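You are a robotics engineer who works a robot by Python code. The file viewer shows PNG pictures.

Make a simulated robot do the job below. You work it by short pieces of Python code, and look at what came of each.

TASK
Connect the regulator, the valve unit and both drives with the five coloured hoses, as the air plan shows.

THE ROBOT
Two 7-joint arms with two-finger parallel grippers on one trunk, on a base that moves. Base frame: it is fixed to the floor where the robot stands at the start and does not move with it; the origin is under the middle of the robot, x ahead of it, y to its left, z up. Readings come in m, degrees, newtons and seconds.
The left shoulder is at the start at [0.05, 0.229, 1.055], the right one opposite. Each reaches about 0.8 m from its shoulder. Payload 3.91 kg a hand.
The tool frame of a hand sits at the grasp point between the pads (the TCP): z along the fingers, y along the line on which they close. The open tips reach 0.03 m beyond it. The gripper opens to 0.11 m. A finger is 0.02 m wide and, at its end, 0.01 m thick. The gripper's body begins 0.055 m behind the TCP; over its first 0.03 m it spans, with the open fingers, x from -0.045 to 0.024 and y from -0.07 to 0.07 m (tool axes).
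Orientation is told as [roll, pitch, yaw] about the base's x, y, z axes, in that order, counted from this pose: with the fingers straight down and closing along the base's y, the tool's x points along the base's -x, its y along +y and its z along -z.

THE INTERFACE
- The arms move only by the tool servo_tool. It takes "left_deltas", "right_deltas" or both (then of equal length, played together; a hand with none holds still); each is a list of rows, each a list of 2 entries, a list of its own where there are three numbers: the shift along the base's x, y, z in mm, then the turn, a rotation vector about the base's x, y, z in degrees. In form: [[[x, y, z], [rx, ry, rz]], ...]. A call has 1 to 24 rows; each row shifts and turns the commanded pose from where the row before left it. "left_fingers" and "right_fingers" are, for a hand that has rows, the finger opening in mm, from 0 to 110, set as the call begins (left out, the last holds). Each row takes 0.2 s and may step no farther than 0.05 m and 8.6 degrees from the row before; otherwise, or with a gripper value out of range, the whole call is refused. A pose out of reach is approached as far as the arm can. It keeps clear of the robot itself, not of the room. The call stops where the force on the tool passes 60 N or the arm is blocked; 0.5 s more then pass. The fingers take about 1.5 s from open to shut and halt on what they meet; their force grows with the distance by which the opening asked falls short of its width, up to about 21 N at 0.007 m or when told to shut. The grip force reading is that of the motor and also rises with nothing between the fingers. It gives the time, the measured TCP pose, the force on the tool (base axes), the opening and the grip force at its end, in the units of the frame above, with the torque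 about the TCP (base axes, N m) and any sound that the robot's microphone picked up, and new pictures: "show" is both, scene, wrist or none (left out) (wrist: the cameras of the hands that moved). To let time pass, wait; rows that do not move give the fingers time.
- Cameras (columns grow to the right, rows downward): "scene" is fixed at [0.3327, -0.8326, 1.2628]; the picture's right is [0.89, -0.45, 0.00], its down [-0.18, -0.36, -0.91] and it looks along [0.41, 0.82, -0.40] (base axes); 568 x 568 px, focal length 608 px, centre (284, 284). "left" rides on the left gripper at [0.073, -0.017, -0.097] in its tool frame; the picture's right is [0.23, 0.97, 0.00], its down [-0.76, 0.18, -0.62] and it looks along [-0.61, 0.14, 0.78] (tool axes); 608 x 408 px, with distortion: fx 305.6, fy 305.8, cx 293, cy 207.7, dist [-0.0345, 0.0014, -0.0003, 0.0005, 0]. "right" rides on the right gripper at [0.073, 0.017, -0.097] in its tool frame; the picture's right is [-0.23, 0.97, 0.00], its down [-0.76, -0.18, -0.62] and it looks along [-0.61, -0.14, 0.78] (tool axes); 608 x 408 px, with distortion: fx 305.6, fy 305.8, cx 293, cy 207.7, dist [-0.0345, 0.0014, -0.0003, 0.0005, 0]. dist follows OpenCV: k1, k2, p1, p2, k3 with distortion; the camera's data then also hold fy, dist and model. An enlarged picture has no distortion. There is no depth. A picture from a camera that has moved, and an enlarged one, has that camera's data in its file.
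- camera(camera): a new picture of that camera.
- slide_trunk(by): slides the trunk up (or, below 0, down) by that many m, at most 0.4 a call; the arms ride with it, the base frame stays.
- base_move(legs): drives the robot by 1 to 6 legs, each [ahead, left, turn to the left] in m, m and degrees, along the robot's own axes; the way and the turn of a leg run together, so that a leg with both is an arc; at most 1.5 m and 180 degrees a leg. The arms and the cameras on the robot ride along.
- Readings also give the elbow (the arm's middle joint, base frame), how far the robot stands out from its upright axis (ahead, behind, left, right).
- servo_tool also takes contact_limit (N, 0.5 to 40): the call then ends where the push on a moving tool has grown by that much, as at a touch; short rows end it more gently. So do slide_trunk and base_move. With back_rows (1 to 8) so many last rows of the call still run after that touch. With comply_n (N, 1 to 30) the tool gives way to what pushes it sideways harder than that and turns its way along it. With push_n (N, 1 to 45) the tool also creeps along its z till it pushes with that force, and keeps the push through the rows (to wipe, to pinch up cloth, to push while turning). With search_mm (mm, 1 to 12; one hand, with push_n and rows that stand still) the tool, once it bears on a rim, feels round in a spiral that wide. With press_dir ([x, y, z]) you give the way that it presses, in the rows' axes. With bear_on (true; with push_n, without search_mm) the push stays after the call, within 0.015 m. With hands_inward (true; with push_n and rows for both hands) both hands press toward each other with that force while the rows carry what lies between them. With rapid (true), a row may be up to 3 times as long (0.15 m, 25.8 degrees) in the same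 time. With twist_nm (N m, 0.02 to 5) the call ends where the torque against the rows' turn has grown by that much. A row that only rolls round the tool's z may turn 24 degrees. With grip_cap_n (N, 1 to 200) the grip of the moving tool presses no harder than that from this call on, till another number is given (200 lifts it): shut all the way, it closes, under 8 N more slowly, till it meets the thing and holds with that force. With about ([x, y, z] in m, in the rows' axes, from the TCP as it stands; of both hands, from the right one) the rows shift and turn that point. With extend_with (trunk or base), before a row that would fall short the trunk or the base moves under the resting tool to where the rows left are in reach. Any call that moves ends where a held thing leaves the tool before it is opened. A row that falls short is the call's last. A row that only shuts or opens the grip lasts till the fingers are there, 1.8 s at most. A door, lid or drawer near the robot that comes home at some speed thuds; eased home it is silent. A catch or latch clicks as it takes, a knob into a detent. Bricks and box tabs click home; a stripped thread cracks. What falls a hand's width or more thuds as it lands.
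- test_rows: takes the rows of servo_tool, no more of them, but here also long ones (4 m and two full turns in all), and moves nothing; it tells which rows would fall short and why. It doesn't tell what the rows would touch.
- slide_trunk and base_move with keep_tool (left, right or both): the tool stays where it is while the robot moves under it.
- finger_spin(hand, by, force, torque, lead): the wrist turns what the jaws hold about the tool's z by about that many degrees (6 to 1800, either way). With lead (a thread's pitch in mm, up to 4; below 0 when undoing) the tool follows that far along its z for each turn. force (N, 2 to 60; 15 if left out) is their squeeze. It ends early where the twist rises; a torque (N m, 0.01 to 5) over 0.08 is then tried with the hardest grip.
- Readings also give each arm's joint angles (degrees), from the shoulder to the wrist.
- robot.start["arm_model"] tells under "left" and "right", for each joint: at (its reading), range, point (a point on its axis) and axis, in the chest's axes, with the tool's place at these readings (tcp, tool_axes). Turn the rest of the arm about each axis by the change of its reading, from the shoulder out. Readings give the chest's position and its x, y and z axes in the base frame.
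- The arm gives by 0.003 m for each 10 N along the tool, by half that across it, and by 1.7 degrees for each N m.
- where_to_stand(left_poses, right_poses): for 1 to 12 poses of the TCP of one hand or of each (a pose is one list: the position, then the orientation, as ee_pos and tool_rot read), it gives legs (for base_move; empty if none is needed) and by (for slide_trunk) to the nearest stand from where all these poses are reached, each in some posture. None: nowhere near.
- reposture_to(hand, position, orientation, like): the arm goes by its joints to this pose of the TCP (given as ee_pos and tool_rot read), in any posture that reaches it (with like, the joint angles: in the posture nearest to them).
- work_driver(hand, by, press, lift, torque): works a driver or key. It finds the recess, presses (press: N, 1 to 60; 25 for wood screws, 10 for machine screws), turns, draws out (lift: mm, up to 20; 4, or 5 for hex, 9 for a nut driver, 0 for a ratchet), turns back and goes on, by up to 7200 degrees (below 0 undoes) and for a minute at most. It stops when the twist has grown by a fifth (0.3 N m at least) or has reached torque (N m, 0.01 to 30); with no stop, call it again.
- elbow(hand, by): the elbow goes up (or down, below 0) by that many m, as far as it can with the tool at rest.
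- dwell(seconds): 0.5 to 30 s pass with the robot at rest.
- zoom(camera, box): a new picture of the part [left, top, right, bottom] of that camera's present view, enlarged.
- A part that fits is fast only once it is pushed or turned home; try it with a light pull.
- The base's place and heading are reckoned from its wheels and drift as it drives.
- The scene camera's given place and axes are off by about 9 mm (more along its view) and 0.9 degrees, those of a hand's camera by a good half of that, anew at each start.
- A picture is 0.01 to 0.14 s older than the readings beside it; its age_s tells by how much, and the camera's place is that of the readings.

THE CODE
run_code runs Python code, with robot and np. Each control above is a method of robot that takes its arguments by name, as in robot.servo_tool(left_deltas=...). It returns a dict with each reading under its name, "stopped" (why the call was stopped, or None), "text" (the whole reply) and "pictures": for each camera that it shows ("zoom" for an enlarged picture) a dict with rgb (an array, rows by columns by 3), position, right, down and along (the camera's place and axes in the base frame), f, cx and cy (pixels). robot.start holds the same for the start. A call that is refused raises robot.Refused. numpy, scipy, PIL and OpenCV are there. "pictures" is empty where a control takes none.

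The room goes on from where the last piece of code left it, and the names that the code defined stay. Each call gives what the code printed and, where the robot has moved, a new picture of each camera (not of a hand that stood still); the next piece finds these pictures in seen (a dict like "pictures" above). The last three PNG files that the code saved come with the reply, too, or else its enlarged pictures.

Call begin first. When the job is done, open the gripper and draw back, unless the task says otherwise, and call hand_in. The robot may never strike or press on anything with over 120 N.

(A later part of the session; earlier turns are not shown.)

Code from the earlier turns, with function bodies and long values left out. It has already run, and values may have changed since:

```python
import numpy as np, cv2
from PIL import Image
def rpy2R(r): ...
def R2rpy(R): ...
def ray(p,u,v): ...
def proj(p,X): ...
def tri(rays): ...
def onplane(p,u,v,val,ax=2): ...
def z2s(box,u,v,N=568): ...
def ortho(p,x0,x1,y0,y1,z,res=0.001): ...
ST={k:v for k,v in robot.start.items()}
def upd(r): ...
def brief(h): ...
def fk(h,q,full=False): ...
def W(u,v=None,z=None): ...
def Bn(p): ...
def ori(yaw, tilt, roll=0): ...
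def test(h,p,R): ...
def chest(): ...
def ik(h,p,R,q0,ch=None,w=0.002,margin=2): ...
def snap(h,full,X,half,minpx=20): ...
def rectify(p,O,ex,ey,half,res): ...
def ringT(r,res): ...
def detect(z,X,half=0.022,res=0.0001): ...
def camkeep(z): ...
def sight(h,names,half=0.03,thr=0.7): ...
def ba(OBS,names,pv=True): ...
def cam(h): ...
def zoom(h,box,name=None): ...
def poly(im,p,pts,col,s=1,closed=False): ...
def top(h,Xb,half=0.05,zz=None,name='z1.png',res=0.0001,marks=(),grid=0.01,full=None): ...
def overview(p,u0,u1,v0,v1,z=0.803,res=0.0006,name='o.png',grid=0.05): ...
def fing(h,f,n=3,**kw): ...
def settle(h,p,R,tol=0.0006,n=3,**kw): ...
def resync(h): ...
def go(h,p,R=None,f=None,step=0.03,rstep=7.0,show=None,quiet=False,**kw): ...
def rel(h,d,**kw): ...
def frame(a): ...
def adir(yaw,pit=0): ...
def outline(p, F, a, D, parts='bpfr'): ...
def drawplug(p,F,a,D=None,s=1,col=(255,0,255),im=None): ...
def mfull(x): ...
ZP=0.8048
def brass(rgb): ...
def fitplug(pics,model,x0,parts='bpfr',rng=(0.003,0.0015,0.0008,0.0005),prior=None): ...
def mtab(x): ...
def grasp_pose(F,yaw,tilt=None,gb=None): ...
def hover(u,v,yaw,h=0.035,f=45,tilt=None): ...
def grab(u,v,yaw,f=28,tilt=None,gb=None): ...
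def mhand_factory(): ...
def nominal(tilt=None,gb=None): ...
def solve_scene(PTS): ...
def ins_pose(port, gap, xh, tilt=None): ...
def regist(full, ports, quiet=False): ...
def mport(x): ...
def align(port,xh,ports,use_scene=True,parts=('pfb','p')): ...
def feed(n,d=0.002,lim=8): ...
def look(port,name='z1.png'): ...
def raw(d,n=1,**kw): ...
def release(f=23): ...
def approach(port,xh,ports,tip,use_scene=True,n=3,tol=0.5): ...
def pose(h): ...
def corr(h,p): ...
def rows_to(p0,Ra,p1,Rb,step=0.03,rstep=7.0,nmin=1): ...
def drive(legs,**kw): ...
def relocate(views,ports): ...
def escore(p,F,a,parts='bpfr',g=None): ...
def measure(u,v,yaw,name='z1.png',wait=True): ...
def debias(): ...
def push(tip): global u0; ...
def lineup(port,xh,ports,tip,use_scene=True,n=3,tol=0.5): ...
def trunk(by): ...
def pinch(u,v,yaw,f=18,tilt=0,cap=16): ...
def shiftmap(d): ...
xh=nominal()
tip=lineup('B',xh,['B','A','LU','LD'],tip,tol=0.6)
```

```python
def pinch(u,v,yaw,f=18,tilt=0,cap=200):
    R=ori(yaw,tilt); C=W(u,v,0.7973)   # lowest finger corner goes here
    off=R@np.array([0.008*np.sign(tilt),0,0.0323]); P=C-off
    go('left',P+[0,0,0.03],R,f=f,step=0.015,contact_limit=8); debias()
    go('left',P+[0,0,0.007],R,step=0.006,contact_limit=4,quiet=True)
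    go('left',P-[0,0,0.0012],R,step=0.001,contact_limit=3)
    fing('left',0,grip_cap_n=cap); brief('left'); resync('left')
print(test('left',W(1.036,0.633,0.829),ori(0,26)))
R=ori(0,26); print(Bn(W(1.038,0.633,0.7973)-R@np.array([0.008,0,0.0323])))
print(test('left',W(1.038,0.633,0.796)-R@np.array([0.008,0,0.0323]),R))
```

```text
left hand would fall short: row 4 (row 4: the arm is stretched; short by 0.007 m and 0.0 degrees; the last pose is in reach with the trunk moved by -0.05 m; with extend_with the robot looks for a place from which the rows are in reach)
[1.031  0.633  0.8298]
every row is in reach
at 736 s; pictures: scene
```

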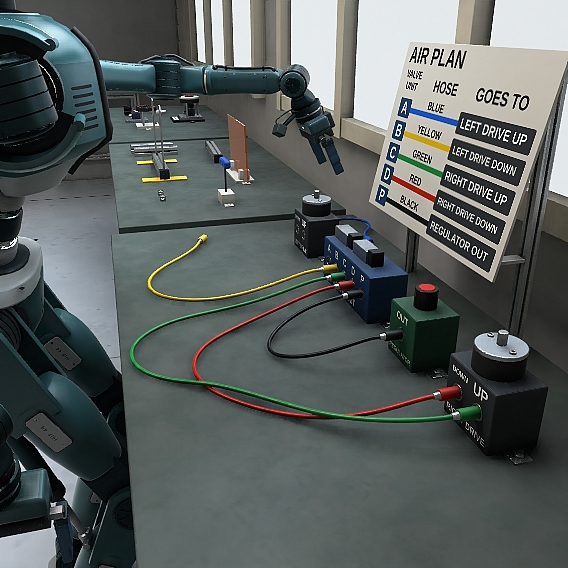

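```python
go('left',W(0.96,0.61,1.0),ori(0,23),f=30)
r=upd(robot.slide_trunk(by=-0.07,contact_limit=15)); upd(robot.dwell(seconds=1)); resync('left'); print(ST['chest position'],r['stopped'],Bn(pose('left')[0]))
R=ori(0,23); print(test('left',W(1.036,0.632,0.796)-R@np.array([0.008,0,0.0323]),R))
pinch(1.036,0.632,0,f=24,tilt=23)
a=zoom('left',[225,120,335,194]); Image.fromarray(a['rgb'][::-1,::-1]).save('z1.png')
```

```text
go [0.9602 0.6101 1.0022] err [0.2 0.1 2.2] rot 0.1 F [ 0.4  0.5 -0.4] w 0.0474 q [84.1, 43.6, -79.0, 71.1, 73.1, -74.7, 27.8]
[0.3688, 0.2252, 1.1023] None [0.962  0.6092 0.9302]
every row is in reach
go [1.0293 0.6318 0.8594] err [-1.5 -0.2 -0.7] rot 0.0 F [ 0.6  0.5 -0.2] w 0.0235 q [79.7, 26.6, -77.3, 34.1, 75.3, -64.0, 7.6]
go [1.0299 0.6327 0.8306] err [-0.8  0.7  1.7] rot 0.1 F [-0.2 -0.9  1.9] w 0.0235 q [77.2, 24.3, -76.5, 29.5, 75.1, -60.9, 5.2]
left pos [1.1292 0.4104 0.8324] rot [-0.1, -23.1, -11.6] F [-1.5, -1.4, 3.8] T [-0.04, 0.03, 0.02] w 0.0047 g 21.1 q [77.1, 24.3, -76.4, 29.7, 75.1, -60.8, 5.3] stop None
at 753 s; pictures: scene, right, left, z1.png
```

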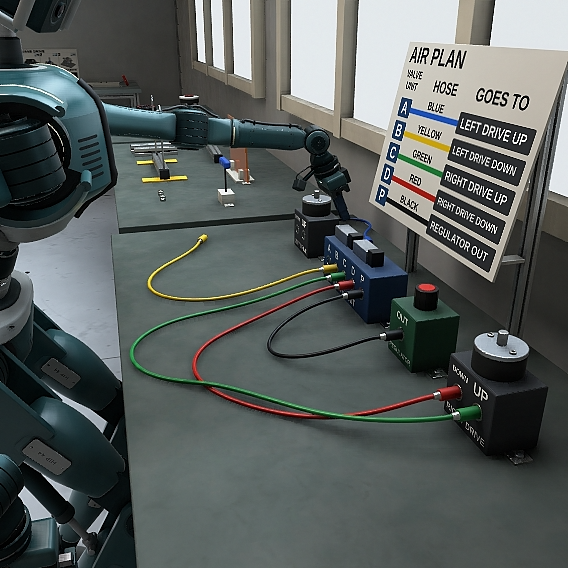

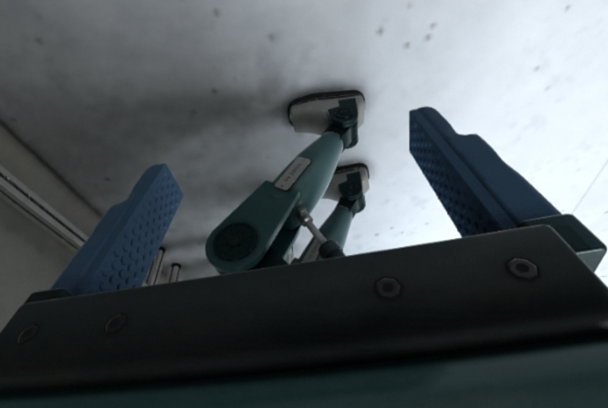

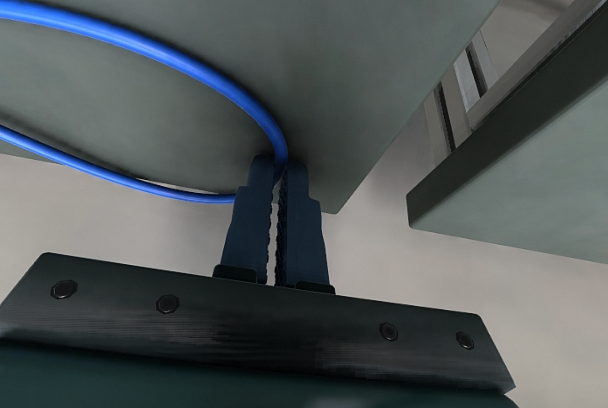

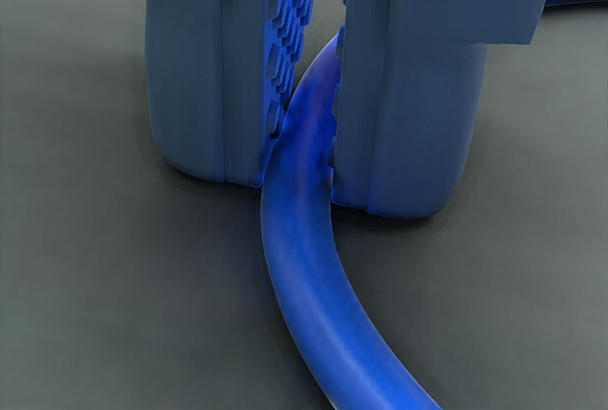

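```python
p=Bn(pose('left')[0])
go('left',W(p[0]-0.003,p[1],p[2]+0.005),ori(0,23),step=0.003)
go('left',W(0.97,0.635,0.837),ori(12,23),step=0.006,rstep=2)
go('left',W(0.885,0.635,0.837),ori(30,23),step=0.006,rstep=2)
upd(robot.dwell(seconds=0.5)); brief('left')
zoom('scene',[250,150,400,270],'z1.png');
```

```text
go [1.0276 0.6339 0.8345] err [ 0.6  2.5 -2.9] rot 0.2 F [ 0.4 -0.2  0.3] w 0.0047 q [77.2, 25.8, -76.6, 32.3, 74.6, -61.4, 6.7]
go [0.9705 0.6366 0.835 ] err [ 0.5  1.6 -2. ] rot 0.3 F [ 0.2  0.2 -1.1] w 0.0047 q [75.8, 40.7, -81.8, 63.1, 66.8, -65.5, 38.3]
go [0.8848 0.6354 0.8348] err [-0.2  0.4 -2.2] rot 0.3 F [-0.4  0.2  0.3] w 0.0047 q [75.1, 52.7, -84.7, 89.5, 59.3, -75.2, 71.4]
left pos [0.988  0.4432 0.8347] rot [0.0, -22.9, 18.8] F [-0.3, 1.1, -0.3] T [0.03, 0.02, -0.02] w 0.0047 g 20.7 q [75.2, 52.6, -84.7, 89.4, 59.3, -75.2, 71.3] stop None
at 760 s; pictures: scene, left, z1.png
```

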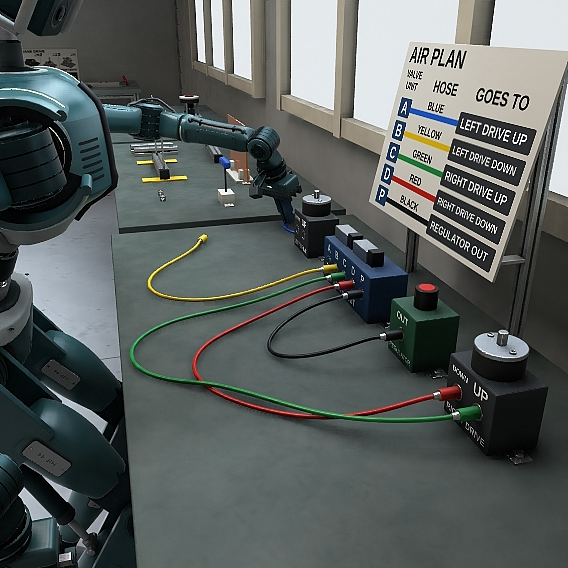

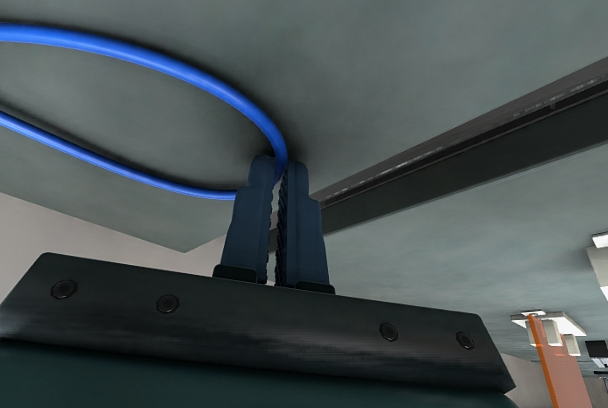

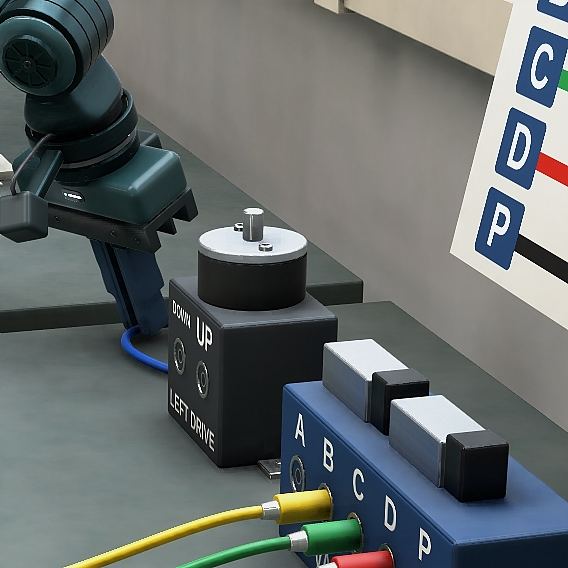

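```python
rel('left',[0,0,-0.002],step=0.002,contact_limit=4)
fing('left',20,n=4)
rel('left',[0,0,0.08],step=0.015)
go('left',W(0.90,0.60,0.99),ori(0,0),f=110); debias()
_=overview(cam('left'),0.82,1.10,0.38,0.70,z=0.8003,res=0.0003,grid=0.02)
```

```text
go [0.8841 0.6359 0.833 ] err [-0.9  0.9 -2. ] rot 0.3 F [-0.7 -0.5 -0.8] w 0.0047 q [75.0, 52.6, -84.7, 89.3, 59.2, -75.0, 71.4]
go [0.8851 0.6369 0.9137] err [ 0.1  1.9 -1.3] rot 0.3 F [-0.2 -0.  -0.2] w 0.0198 q [82.7, 53.7, -81.5, 91.5, 64.6, -84.0, 68.4]
go [0.8986 0.6007 0.988 ] err [-1.4  0.7 -2. ] rot 0.2 F [ 0.3 -0.1 -0.6] w 0.11 q [91.9, 38.9, -77.4, 64.4, 85.3, -103.2, 25.4]
at 766 s; pictures: scene, left, o.png
```

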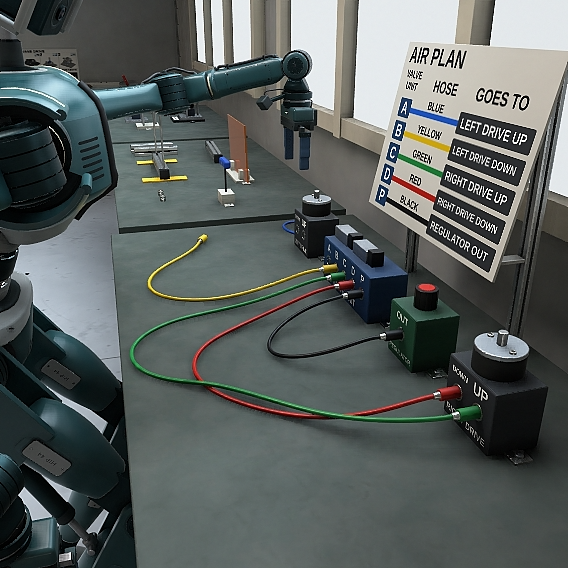

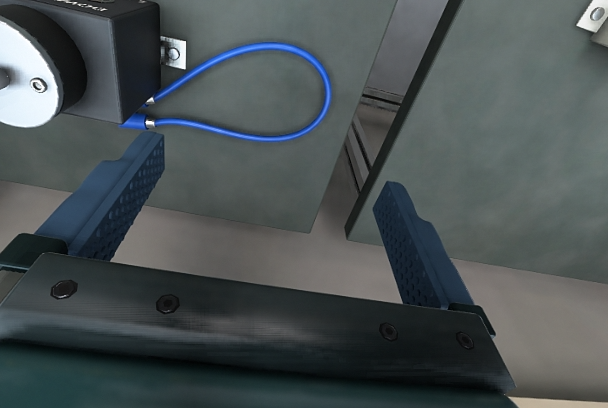

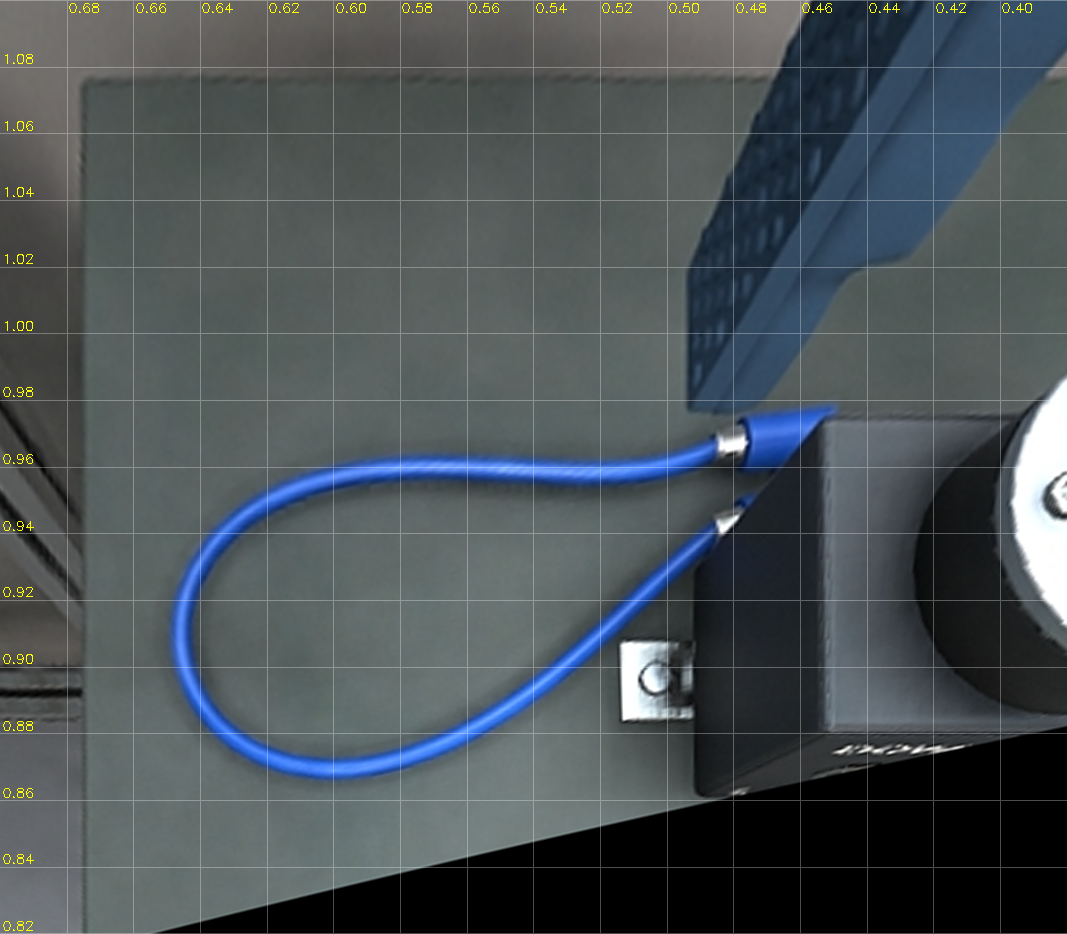

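```python
pinch(0.901,0.644,14,f=18,tilt=0)
R=ori(8,0)
go('left',W(0.925,0.645,0.87),R,step=0.006)
go('left',W(0.93,0.645,0.93),R,step=0.006,contact_limit=6)
go('left',W(0.92,0.63,0.98),R,step=0.006,contact_limit=6)
brief('left')
```

```text
go [0.9011 0.6433 0.8598] err [ 0.1 -0.7  0.2] rot 0.2 F [-0.7 -0.7  0.1] w 0.0178 q [78.2, 42.6, -78.6, 62.2, 81.0, -88.8, 33.0]
STOPPED stopped in row 9 (left hand): the force on the tool changed by as much as was asked; the commanded pose now lies on the row's line, as far along as the tool got
go [0.9008 0.6443 0.8294] err [-0.2  0.3  1. ] rot 0.2 F [-1.2 -0.2  1.1] w 0.0178 q [76.0, 41.8, -80.2, 60.4, 80.9, -85.0, 32.4]
left pos [1.0051 0.4487 0.8294] rot [-0.2, 0.1, 2.6] F [0.1, 0.1, -0.6] T [-0.05, 0.0, -0.01] w 0.005 g 21.2 q [76.0, 41.8, -80.2, 60.4, 80.9, -85.0, 32.4] stop None
go [0.9238 0.6455 0.8691] err [-1.2  0.5 -0.9] rot 0.2 F [0.2 0.5 0.4] w 0.005 q [80.6, 37.2, -79.3, 52.0, 80.7, -89.4, 22.5]
go [0.9305 0.6453 0.931 ] err [0.5 0.3 1. ] rot 0.2 F [0.6 0.2 0.2] w 0.005 q [86.3, 36.1, -77.3, 50.3, 80.7, -96.2, 21.6]
go [0.9205 0.6327 0.9801] err [0.5 2.7 0.1] rot 0.2 F [-0.4  0.5  0.4] w 0.005 q [90.3, 36.8, -75.5, 54.8, 81.2, -102.2, 25.4]
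left pos [1.0221 0.4334 0.9801] rot [0.2, -0.1, -3.4] F [-0.3, 0.6, 0.4] T [0.01, 0.01, 0.0] w 0.005 g 21.2 q [90.3, 36.8, -75.5, 54.8, 81.2, -102.2, 25.4] stop None
at 786 s; pictures: scene, left
```

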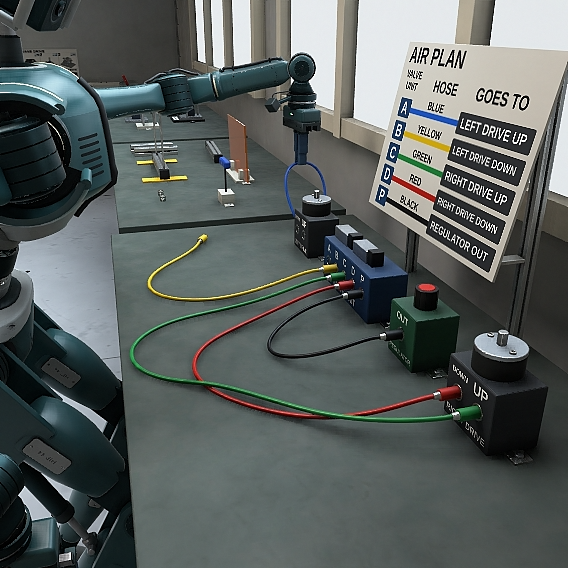

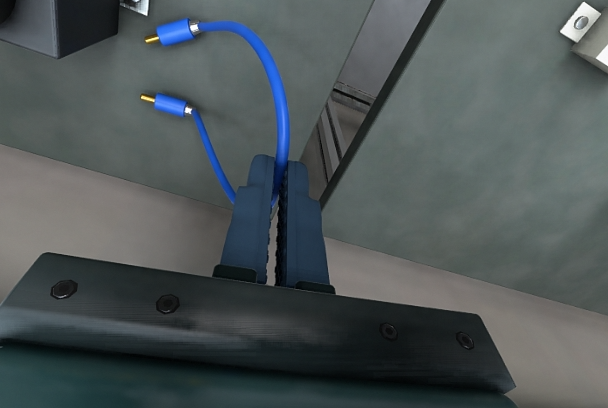

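```python
go('left',W(0.91,0.61,1.0),R,step=0.006)
r=upd(robot.slide_trunk(by=0.13,contact_limit=15)); upd(robot.dwell(seconds=2)); resync('left'); print(ST['chest position'],r['stopped'],Bn(pose('left')[0]),ST['left_gripper_width'])
go('left',W(0.76,0.59,1.12),ori(0,0),step=0.008)
upd(robot.dwell(seconds=2))
zs=zoom('scene',[180,90,340,250],'z1.png'); lf=cam('left')
```

```text
go [0.9098 0.6108 1.0014] err [-0.2  0.8  1.4] rot 0.2 F [ 0.2  0.  -0.1] w 0.005 q [91.5, 36.9, -74.4, 59.2, 82.1, -104.9, 29.7]
[0.3707, 0.226, 1.2304] None [0.9094 0.6112 1.1314] 0.005
go [0.7611 0.591  1.1197] err [ 1.1  1.  -0.3] rot 0.3 F [0.2 0.  0. ] w 0.005 q [85.9, 59.4, -70.7, 105.6, 92.3, -105.8, 46.7]
at 807 s; pictures: scene, right, left, z1.png
```

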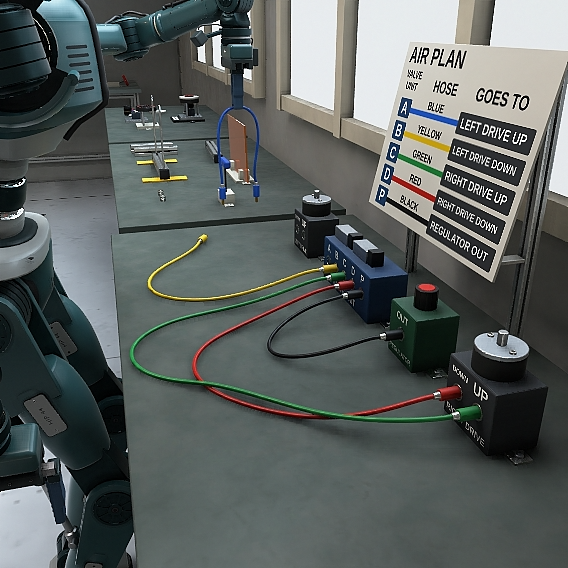

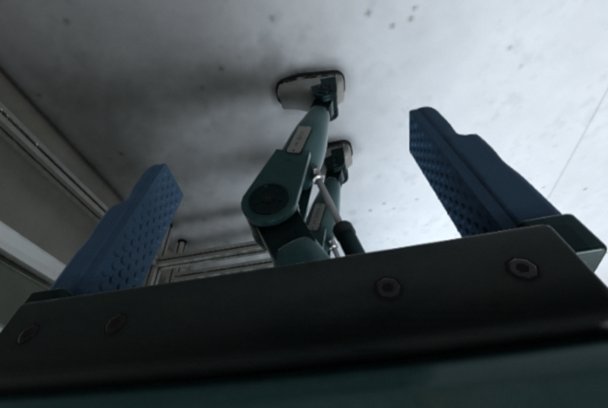

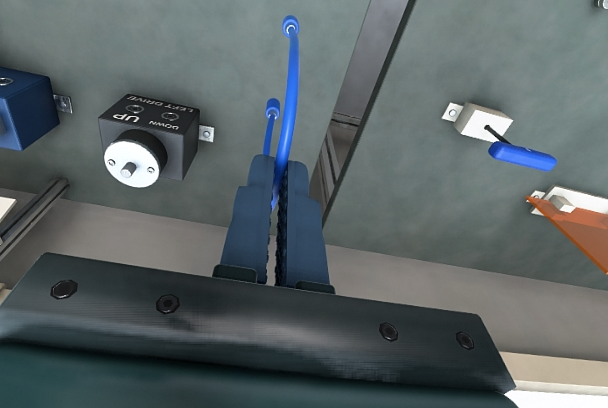

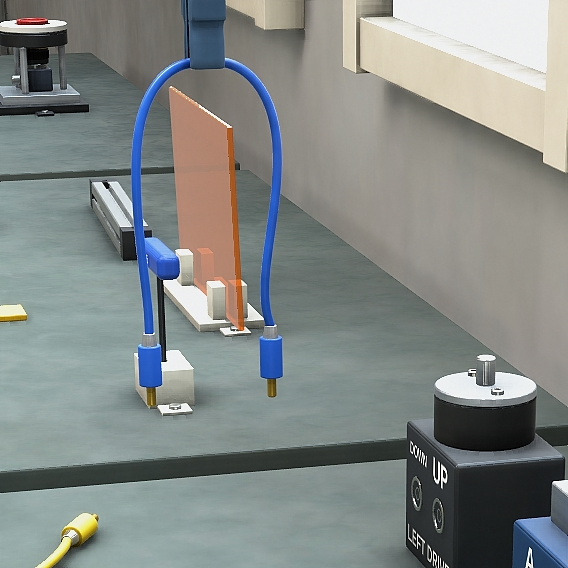

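```python
for uv in((152,407),(272,397)):
    o,d=ray(zs,*uv); ob,db=Bn(o),Bn(d); print(ob+db*(0.587-ob[1])/db[1])
drive([[-0.095,0,0],[0,-0.15,0]])
print(Bn(pose('left')[0]),ST['left_gripper_width'])
R=ori(88,0); print(test('left',W(0.80,0.37,1.10),R))
go('left',W(0.80,0.37,1.10),R,step=0.006,rstep=2.5)
upd(robot.dwell(seconds=3))
print(test('left',W(0.59,0.37,0.835),R))
zs=zoom('scene',[210,110,370,270],'z1.png'); lf=cam('left')
```

```text
[0.7169 0.587  0.8763]
[0.7973 0.587  0.8768]
base [0.2283 0.1431] -11.4 None chest z 1.234
[0.6669 0.4424 1.1191] 0.005
every row is in reach
go [0.7988 0.3694 1.1032] err [-1.2 -0.6  3.2] rot 0.2 F [-0.5 -0.6 -0.4] w 0.005 q [86.7, 31.8, -72.8, 69.3, 81.9, -103.4, 124.4]
every row is in reach
at 825 s; pictures: scene, right, left, z1.png
```

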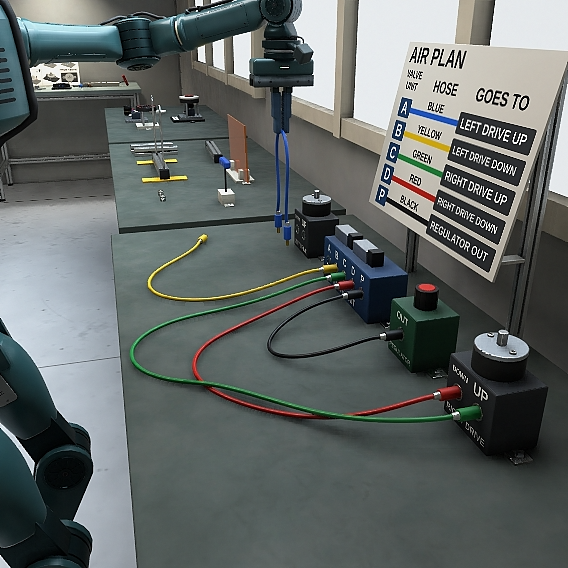

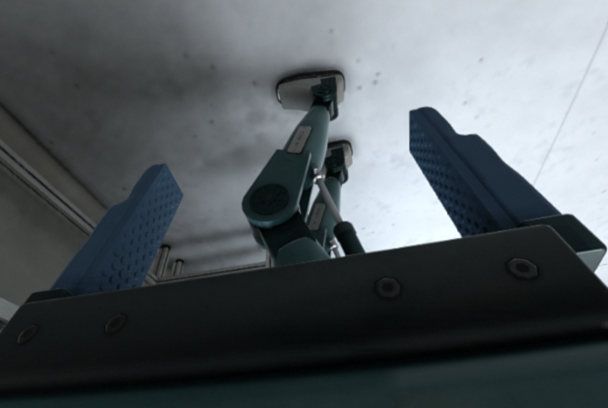

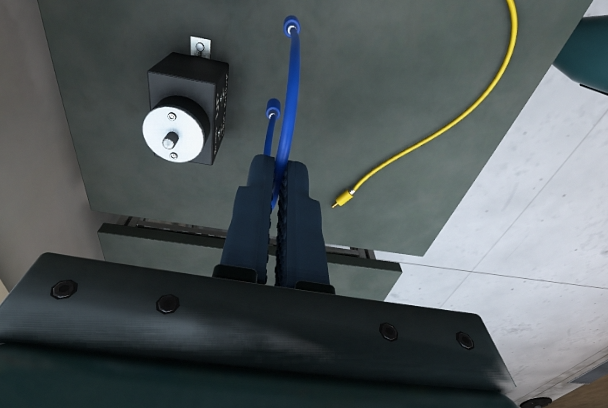

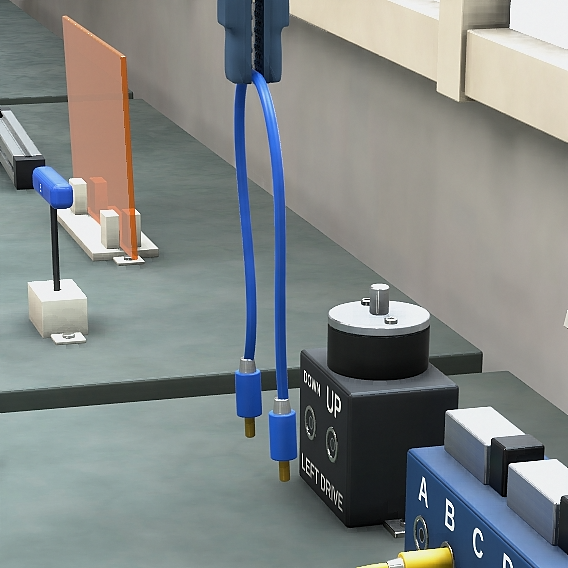

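```python
debias()
go('left',W(0.825,0.37,1.055),R,step=0.005); upd(robot.dwell(seconds=2)); debias()
ims=[]
for u,z in[(0.822,1.040),(0.80,1.033),(0.775,1.022),(0.745,1.0)]:
    go('left',W(u,0.37,z),R,step=0.003,quiet=True)
    if u<0.81: ims.append(zoom('scene',[220,180,340,300])['rgb'])
Image.fromarray(np.hstack(ims)).save('z1.png')
```

```text
go [0.8263 0.369  1.0559] err [ 1.3 -1.   0.9] rot 0.2 F [-0.4 -0.2 -0.4] w 0.005 q [83.4, 28.1, -75.2, 60.7, 79.3, -97.3, 119.4]
at 847 s; pictures: scene, left, z1.png
```

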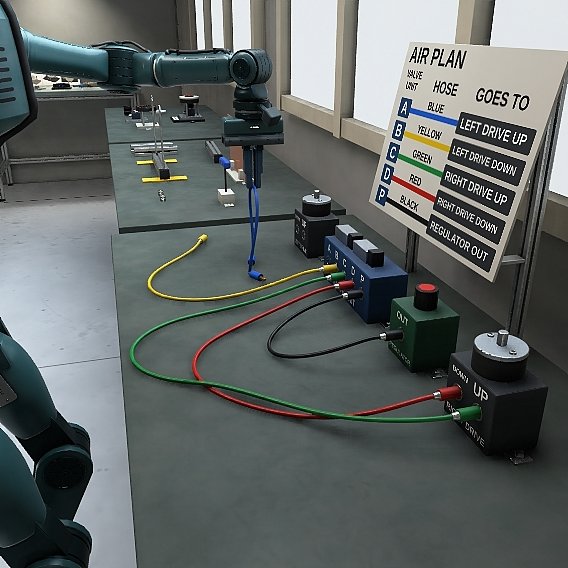

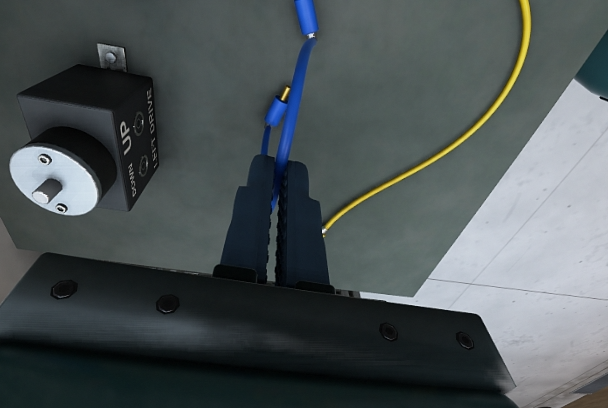

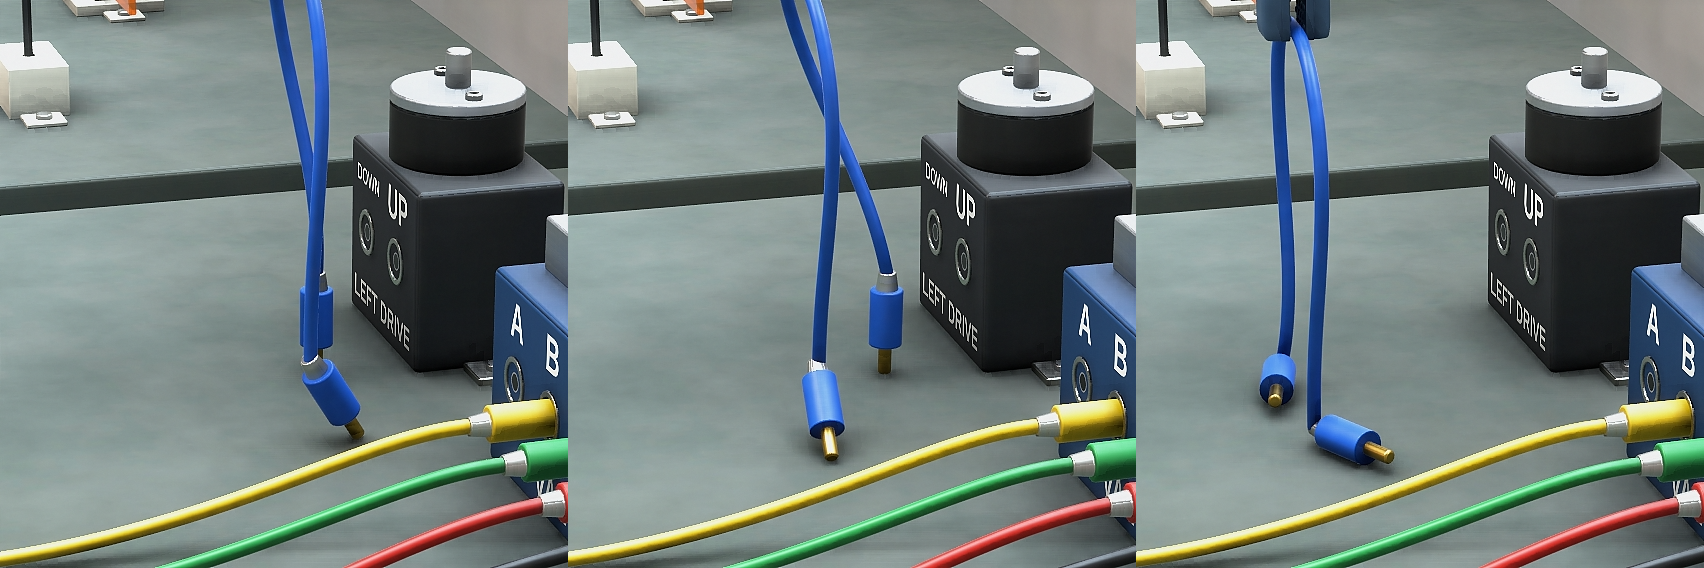

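```python
for u,z in[(0.71,0.975),(0.67,0.935),(0.63,0.885),(0.605,0.85)]:
    go('left',W(u,0.375,z),R,step=0.005,quiet=True)
i1=zoom('scene',[170,190,340,320])['rgb']
go('left',W(0.60,0.375,0.835),R,step=0.003,contact_limit=4)
fing('left',22,n=5)
rel('left',[0,0,0.07],step=0.012)
go('left',W(0.68,0.37,0.98),ori(0,0),f=110); debias()
_=overview(cam('left'),0.56,0.88,0.20,0.56,z=ZP,res=0.00035,grid=0.02)
```

```text
go [0.5991 0.3755 0.8347] err [-0.9  0.5 -0.3] rot 0.2 F [ 0.1  0.  -0.9] w 0.005 q [51.9, 52.9, -84.5, 109.5, 59.7, -74.5, 147.8]
go [0.5982 0.3749 0.9054] err [-1.8 -0.1  0.4] rot 0.1 F [-0.2  0.1  0.1] w 0.0219 q [58.2, 56.7, -81.0, 117.7, 66.5, -82.3, 149.4]
go [0.68   0.3716 0.9821] err [0.  1.6 2.1] rot 0.4 F [ 0.6 -0.2  0.3] w 0.1101 q [72.9, 49.8, -79.7, 104.4, 78.9, -89.6, 54.0]
at 867 s; pictures: scene, left, o.png
```

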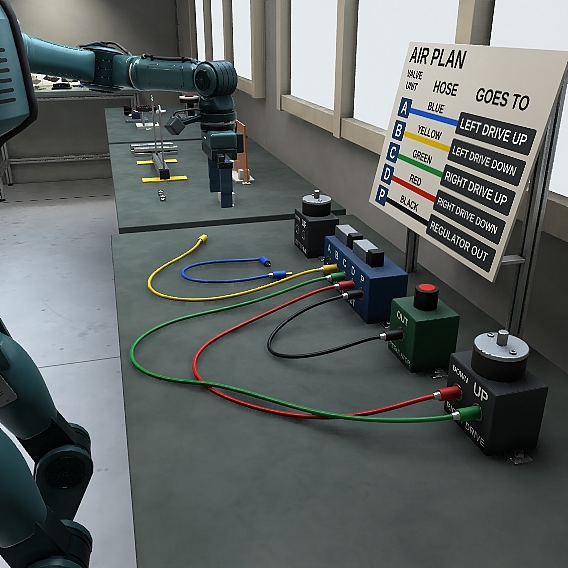

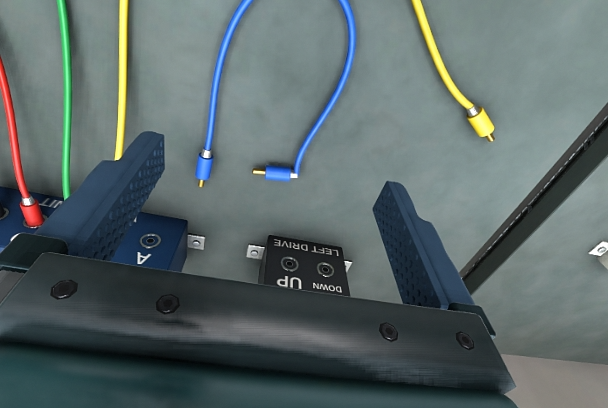

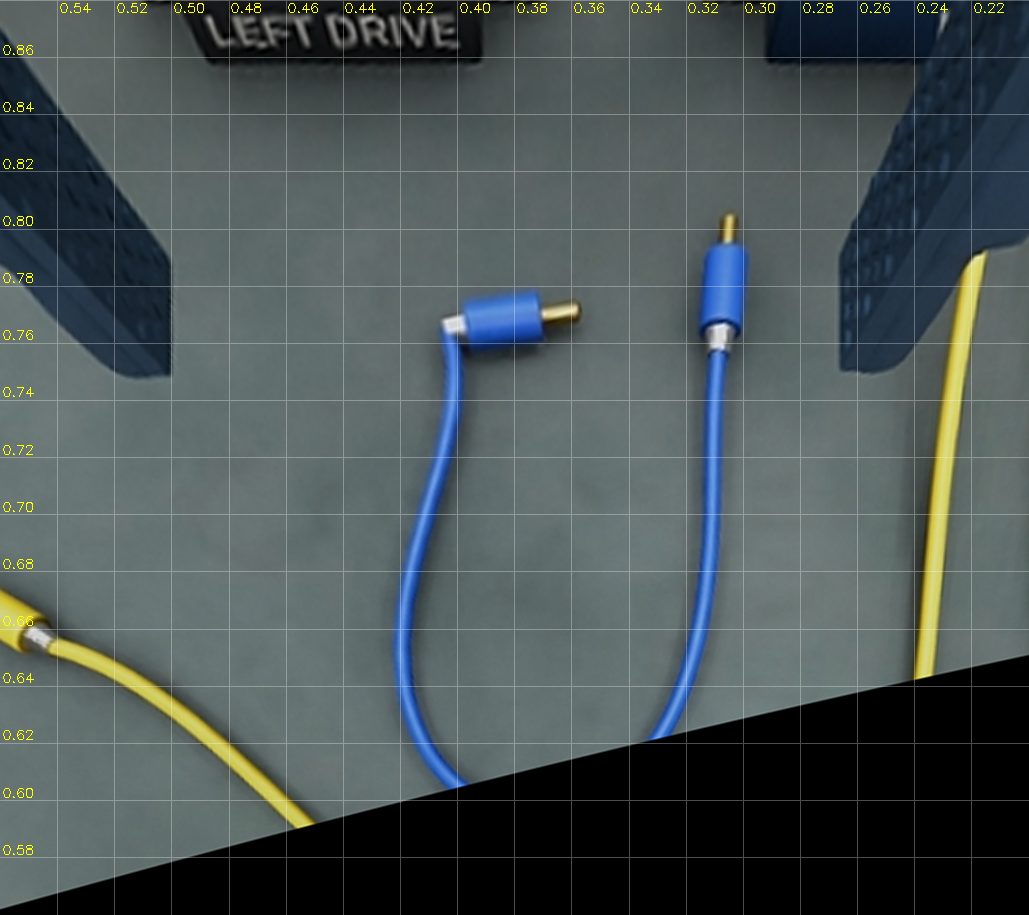

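```python
go('left',W(0.70,0.37,1.06),ori(0,15))
trunk(-0.07)
relocate([(0.78,0.42,0.94,0,20),(0.77,0.32,0.94,0,20),(0.75,0.36,0.95,-15,20),(0.77,0.40,0.94,15,20)],['A','LU','LD'])
go('left',W(0.765,0.39,0.92),ori(-82,15),f=45); debias()
pl=hover(0.771,0.373,-82)
```

```text
go [0.6989 0.3703 1.0599] err [-1.1  0.3 -0.1] rot 0.1 F [-0.2  0.4  0.3] w 0.1101 q [81.5, 52.9, -77.2, 112.6, 74.6, -89.9, 58.5]
chest z 1.1639 None [0.6999 0.3707 0.9901]
{'A': [0.7, 0.1], 'LU': [0.0, 0.9], 'LD': [-0.3, 1.2]}
{'A': [-0.2, 0.9], 'LD': [-2.1, 1.4]}
{'A': [1.5, 2.0], 'LU': [0.2, 2.3], 'LD': [-0.3, 2.5]}
{'A': [1.6, 0.5], 'LU': [-0.3, 1.2], 'LD': [-0.9, 1.4]}
shift [-1.91 -0.32  0.3   0.25] rms 0.39
go [0.7655 0.3895 0.9209] err [ 0.5 -0.5  0.9] rot 0.2 F [0.  0.  0.2] w 0.0447 q [75.3, 46.6, -78.3, 81.6, 91.3, -79.3, -49.3]
go [0.7667 0.3955 0.8688] err [-1.  -1.1  1.7] rot 0.3 F [-0.5  0.3  0.7] w 0.0447 q [69.9, 45.1, -78.9, 77.3, 89.2, -74.2, -52.7]
plug [768.9 371.7 -82. ] score 9.6 0.074
at 882 s; pictures: scene, right, left, z1.png
```

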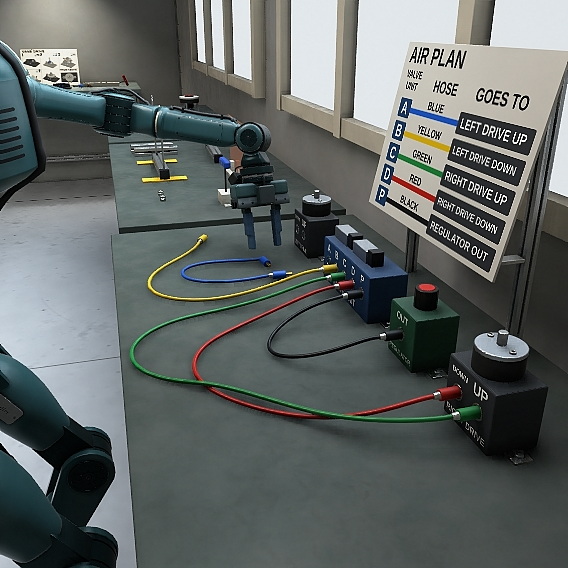

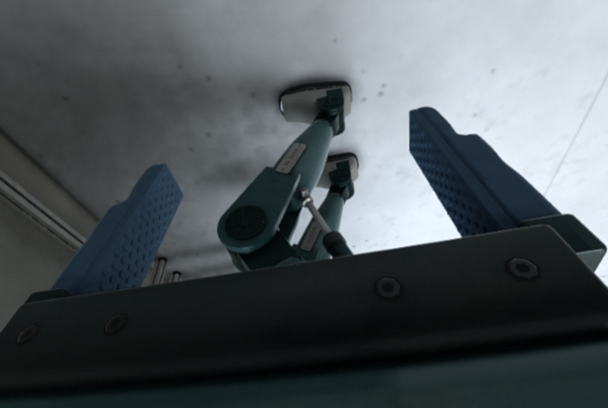

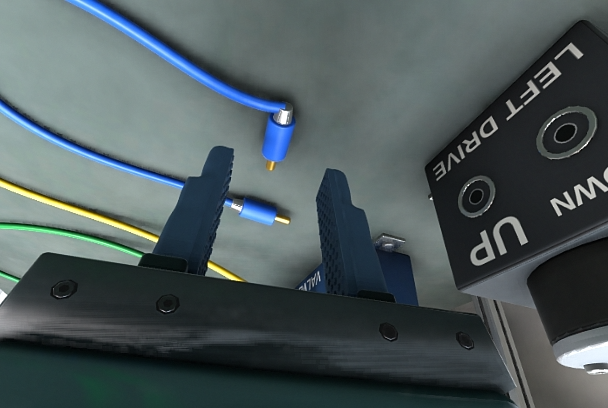

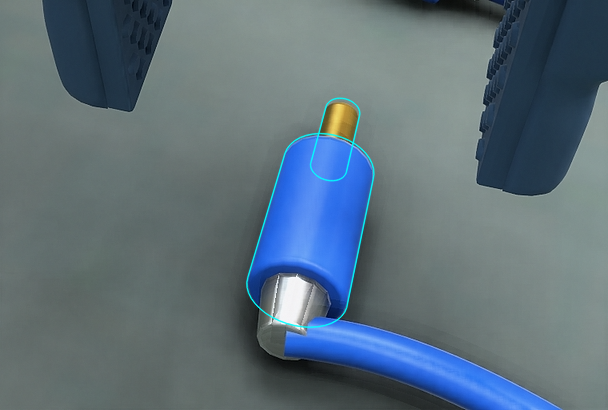

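```python
debias()
grab(*pl,f=24,gb=0.016)
rel('left',[0,0,0.045],step=0.01)
xh=nominal(gb=0.016)
go('left',W(0.76,0.41,0.88),ori(-40,15),step=0.01,rstep=4)
go('left',W(0.77,0.42,0.875),ori(0,15),step=0.01,rstep=4)
debias()
P,R=ins_pose('LU',0.025,xh); go('left',P,R,step=0.008,contact_limit=5)
tip,xs,xn=align('LU',xh,['LU','LD','A'],parts=('pf','p'))
```

```text
go [0.7663 0.3937 0.831 ] err [ 0.6 -1.1 -1.1] rot 0.3 F [-0.8  0.6  3.2] w 0.0239 q [68.2, 44.0, -81.9, 75.1, 88.9, -70.0, -54.2]
left pos [0.8252 0.23   0.8307] rot [-0.1, -14.9, -94.0] F [-2.0, 1.1, 2.8] T [0.05, 0.05, 0.01] w 0.0137 g 20.7 q [68.2, 44.0, -81.9, 75.1, 88.9, -70.0, -54.2] stop None
go [0.7661 0.3944 0.8749] err [ 0.4 -0.5 -2.2] rot 0.3 F [-0.1  0.2 -0.8] w 0.0136 q [71.7, 45.8, -79.9, 78.7, 89.9, -74.9, -52.0]
go [0.7609 0.4097 0.8792] err [ 0.9 -0.3 -0.8] rot 0.6 F [-0.5  0.5  0.5] w 0.0137 q [70.2, 51.4, -80.1, 89.4, 78.5, -69.2, -3.2]
go [0.7702 0.4194 0.8748] err [ 0.2 -0.6 -0.2] rot 0.2 F [ 0.5 -0.5 -0.2] w 0.0137 q [69.5, 49.2, -80.2, 90.3, 66.6, -72.9, 42.4]
go [0.8142 0.4217 0.869 ] err [ 1.6  1.7 -1. ] rot 0.4 F [-0.4 -0.2 -0.1] w 0.0137 q [72.5, 42.6, -81.8, 77.3, 69.5, -71.3, 36.5]
regist [] [0. 0. 0.] res None
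fit 0.061 tip-port mm [-11.74  -0.64   0.43] yaw,pitch [-0.5  0.8] in hand [-13.8  -2.   30.7  14.   -0.5]
at 897 s; pictures: scene, left, z1.png
```

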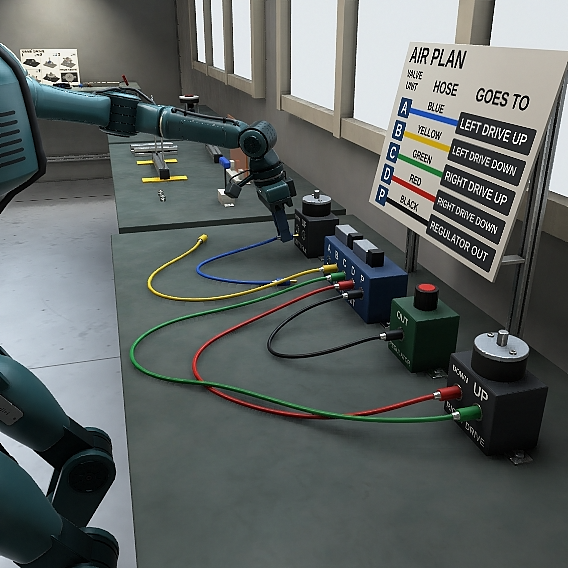

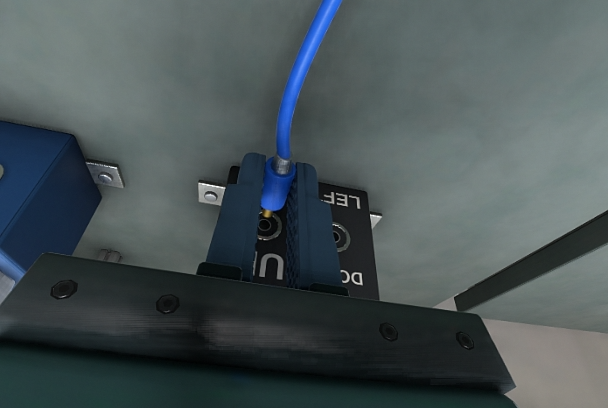

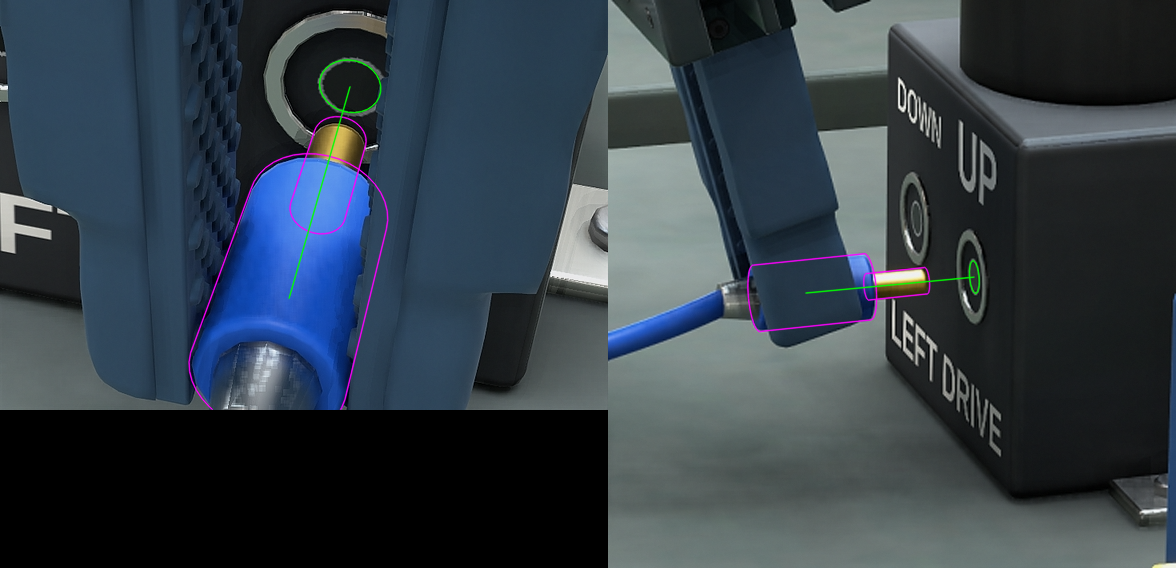

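```python
rel('left',[0,0.0004,-0.0003],step=0.002,quiet=True); upd(robot.dwell(seconds=0.5))
ok=push(tip)
if ok: release(22)
look('LU','z2.png')
```

```text
push 0.3:[-1, 0, 0] 2.6:[0, 0, -1] 3.9:[-1, -1, 1] 4.5:[-3, -2, 0] 5.7:[-5, -1, 0] 8.5:[-4, -2, 1] 10.3:[-7, -1, 2] 10.2:[-9, -1, 1] 11.6:[-12, -1, 5] 14.7:[-12, -3, 2]['heard: snap'] 16.2:[-11, -1, 3] 16.5:[-13, -1, 2] 16.6:[-17, -1, 3]
pull 16.4:[-2, -3, 0] 16.3:[0, -3, -1] 16.2:[2, -2, -1] 16.2:[4, -1, -2] 16.5:[-10, -2, 1] 16.3:[-1, -2, 0] HELD
go [0.7919 0.4204 0.9383] err [-0.2 -2.1  0.1] rot 0.2 F [ 0.9 -0.6  0. ] w 0.0215 q [78.2, 47.6, -79.5, 87.1, 72.6, -79.8, 40.0]
at 921 s; pictures: scene, left, z2.png
```

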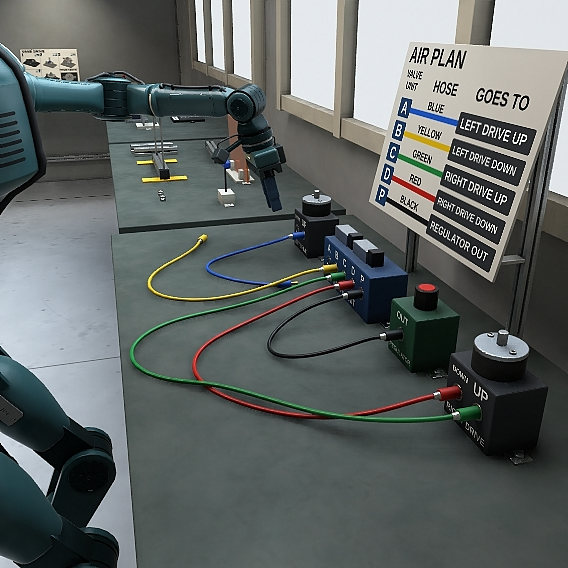

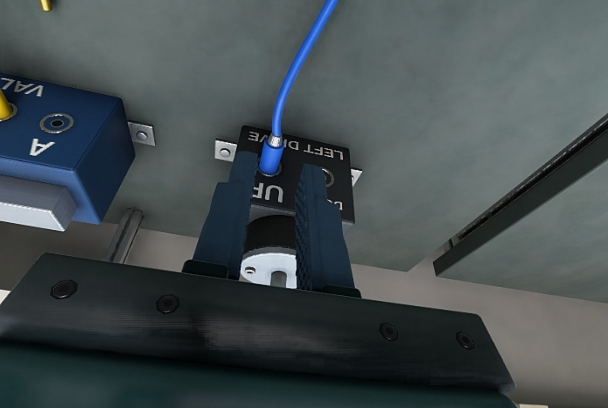

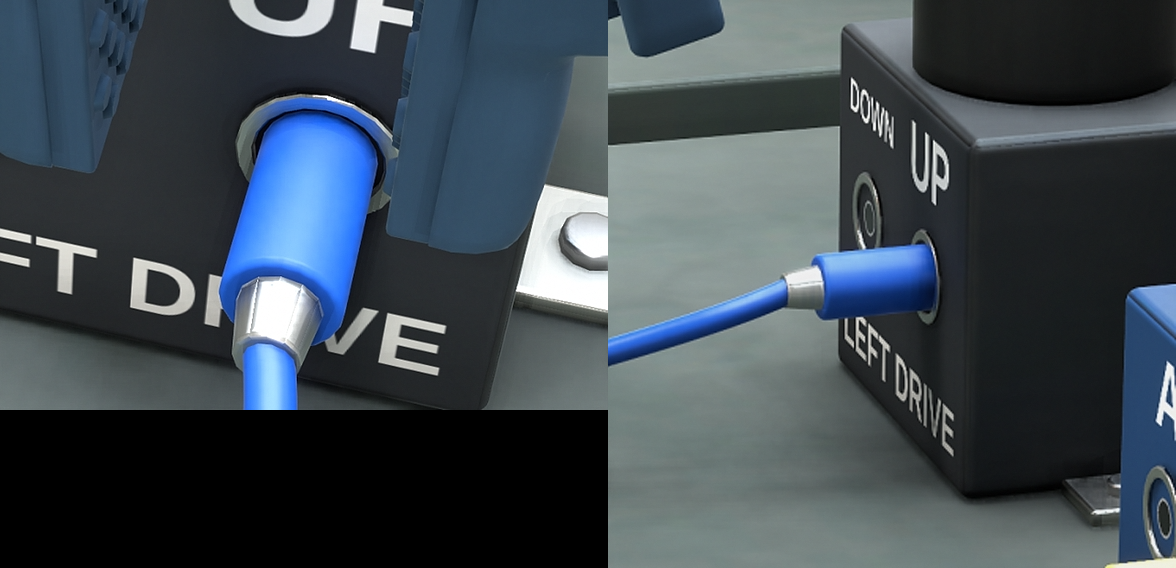

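```python
go('left',W(0.755,0.26,0.93),ori(0,0),f=110); debias()
lf=cam('left'); _=overview(lf,0.68,0.87,0.16,0.38,z=ZP,res=0.00025,grid=0.02)
zs=zoom('scene',[250,250,340,310],'z1.png')
```

```text
go [0.7544 0.2581 0.9289] err [-0.6 -1.9 -1.1] rot 0.3 F [-0.8  1.  -1. ] w 0.11 q [79.2, 24.7, -80.7, 79.9, 79.3, -93.0, 53.9]
at 923 s; pictures: scene, left, o.png, z1.png
```

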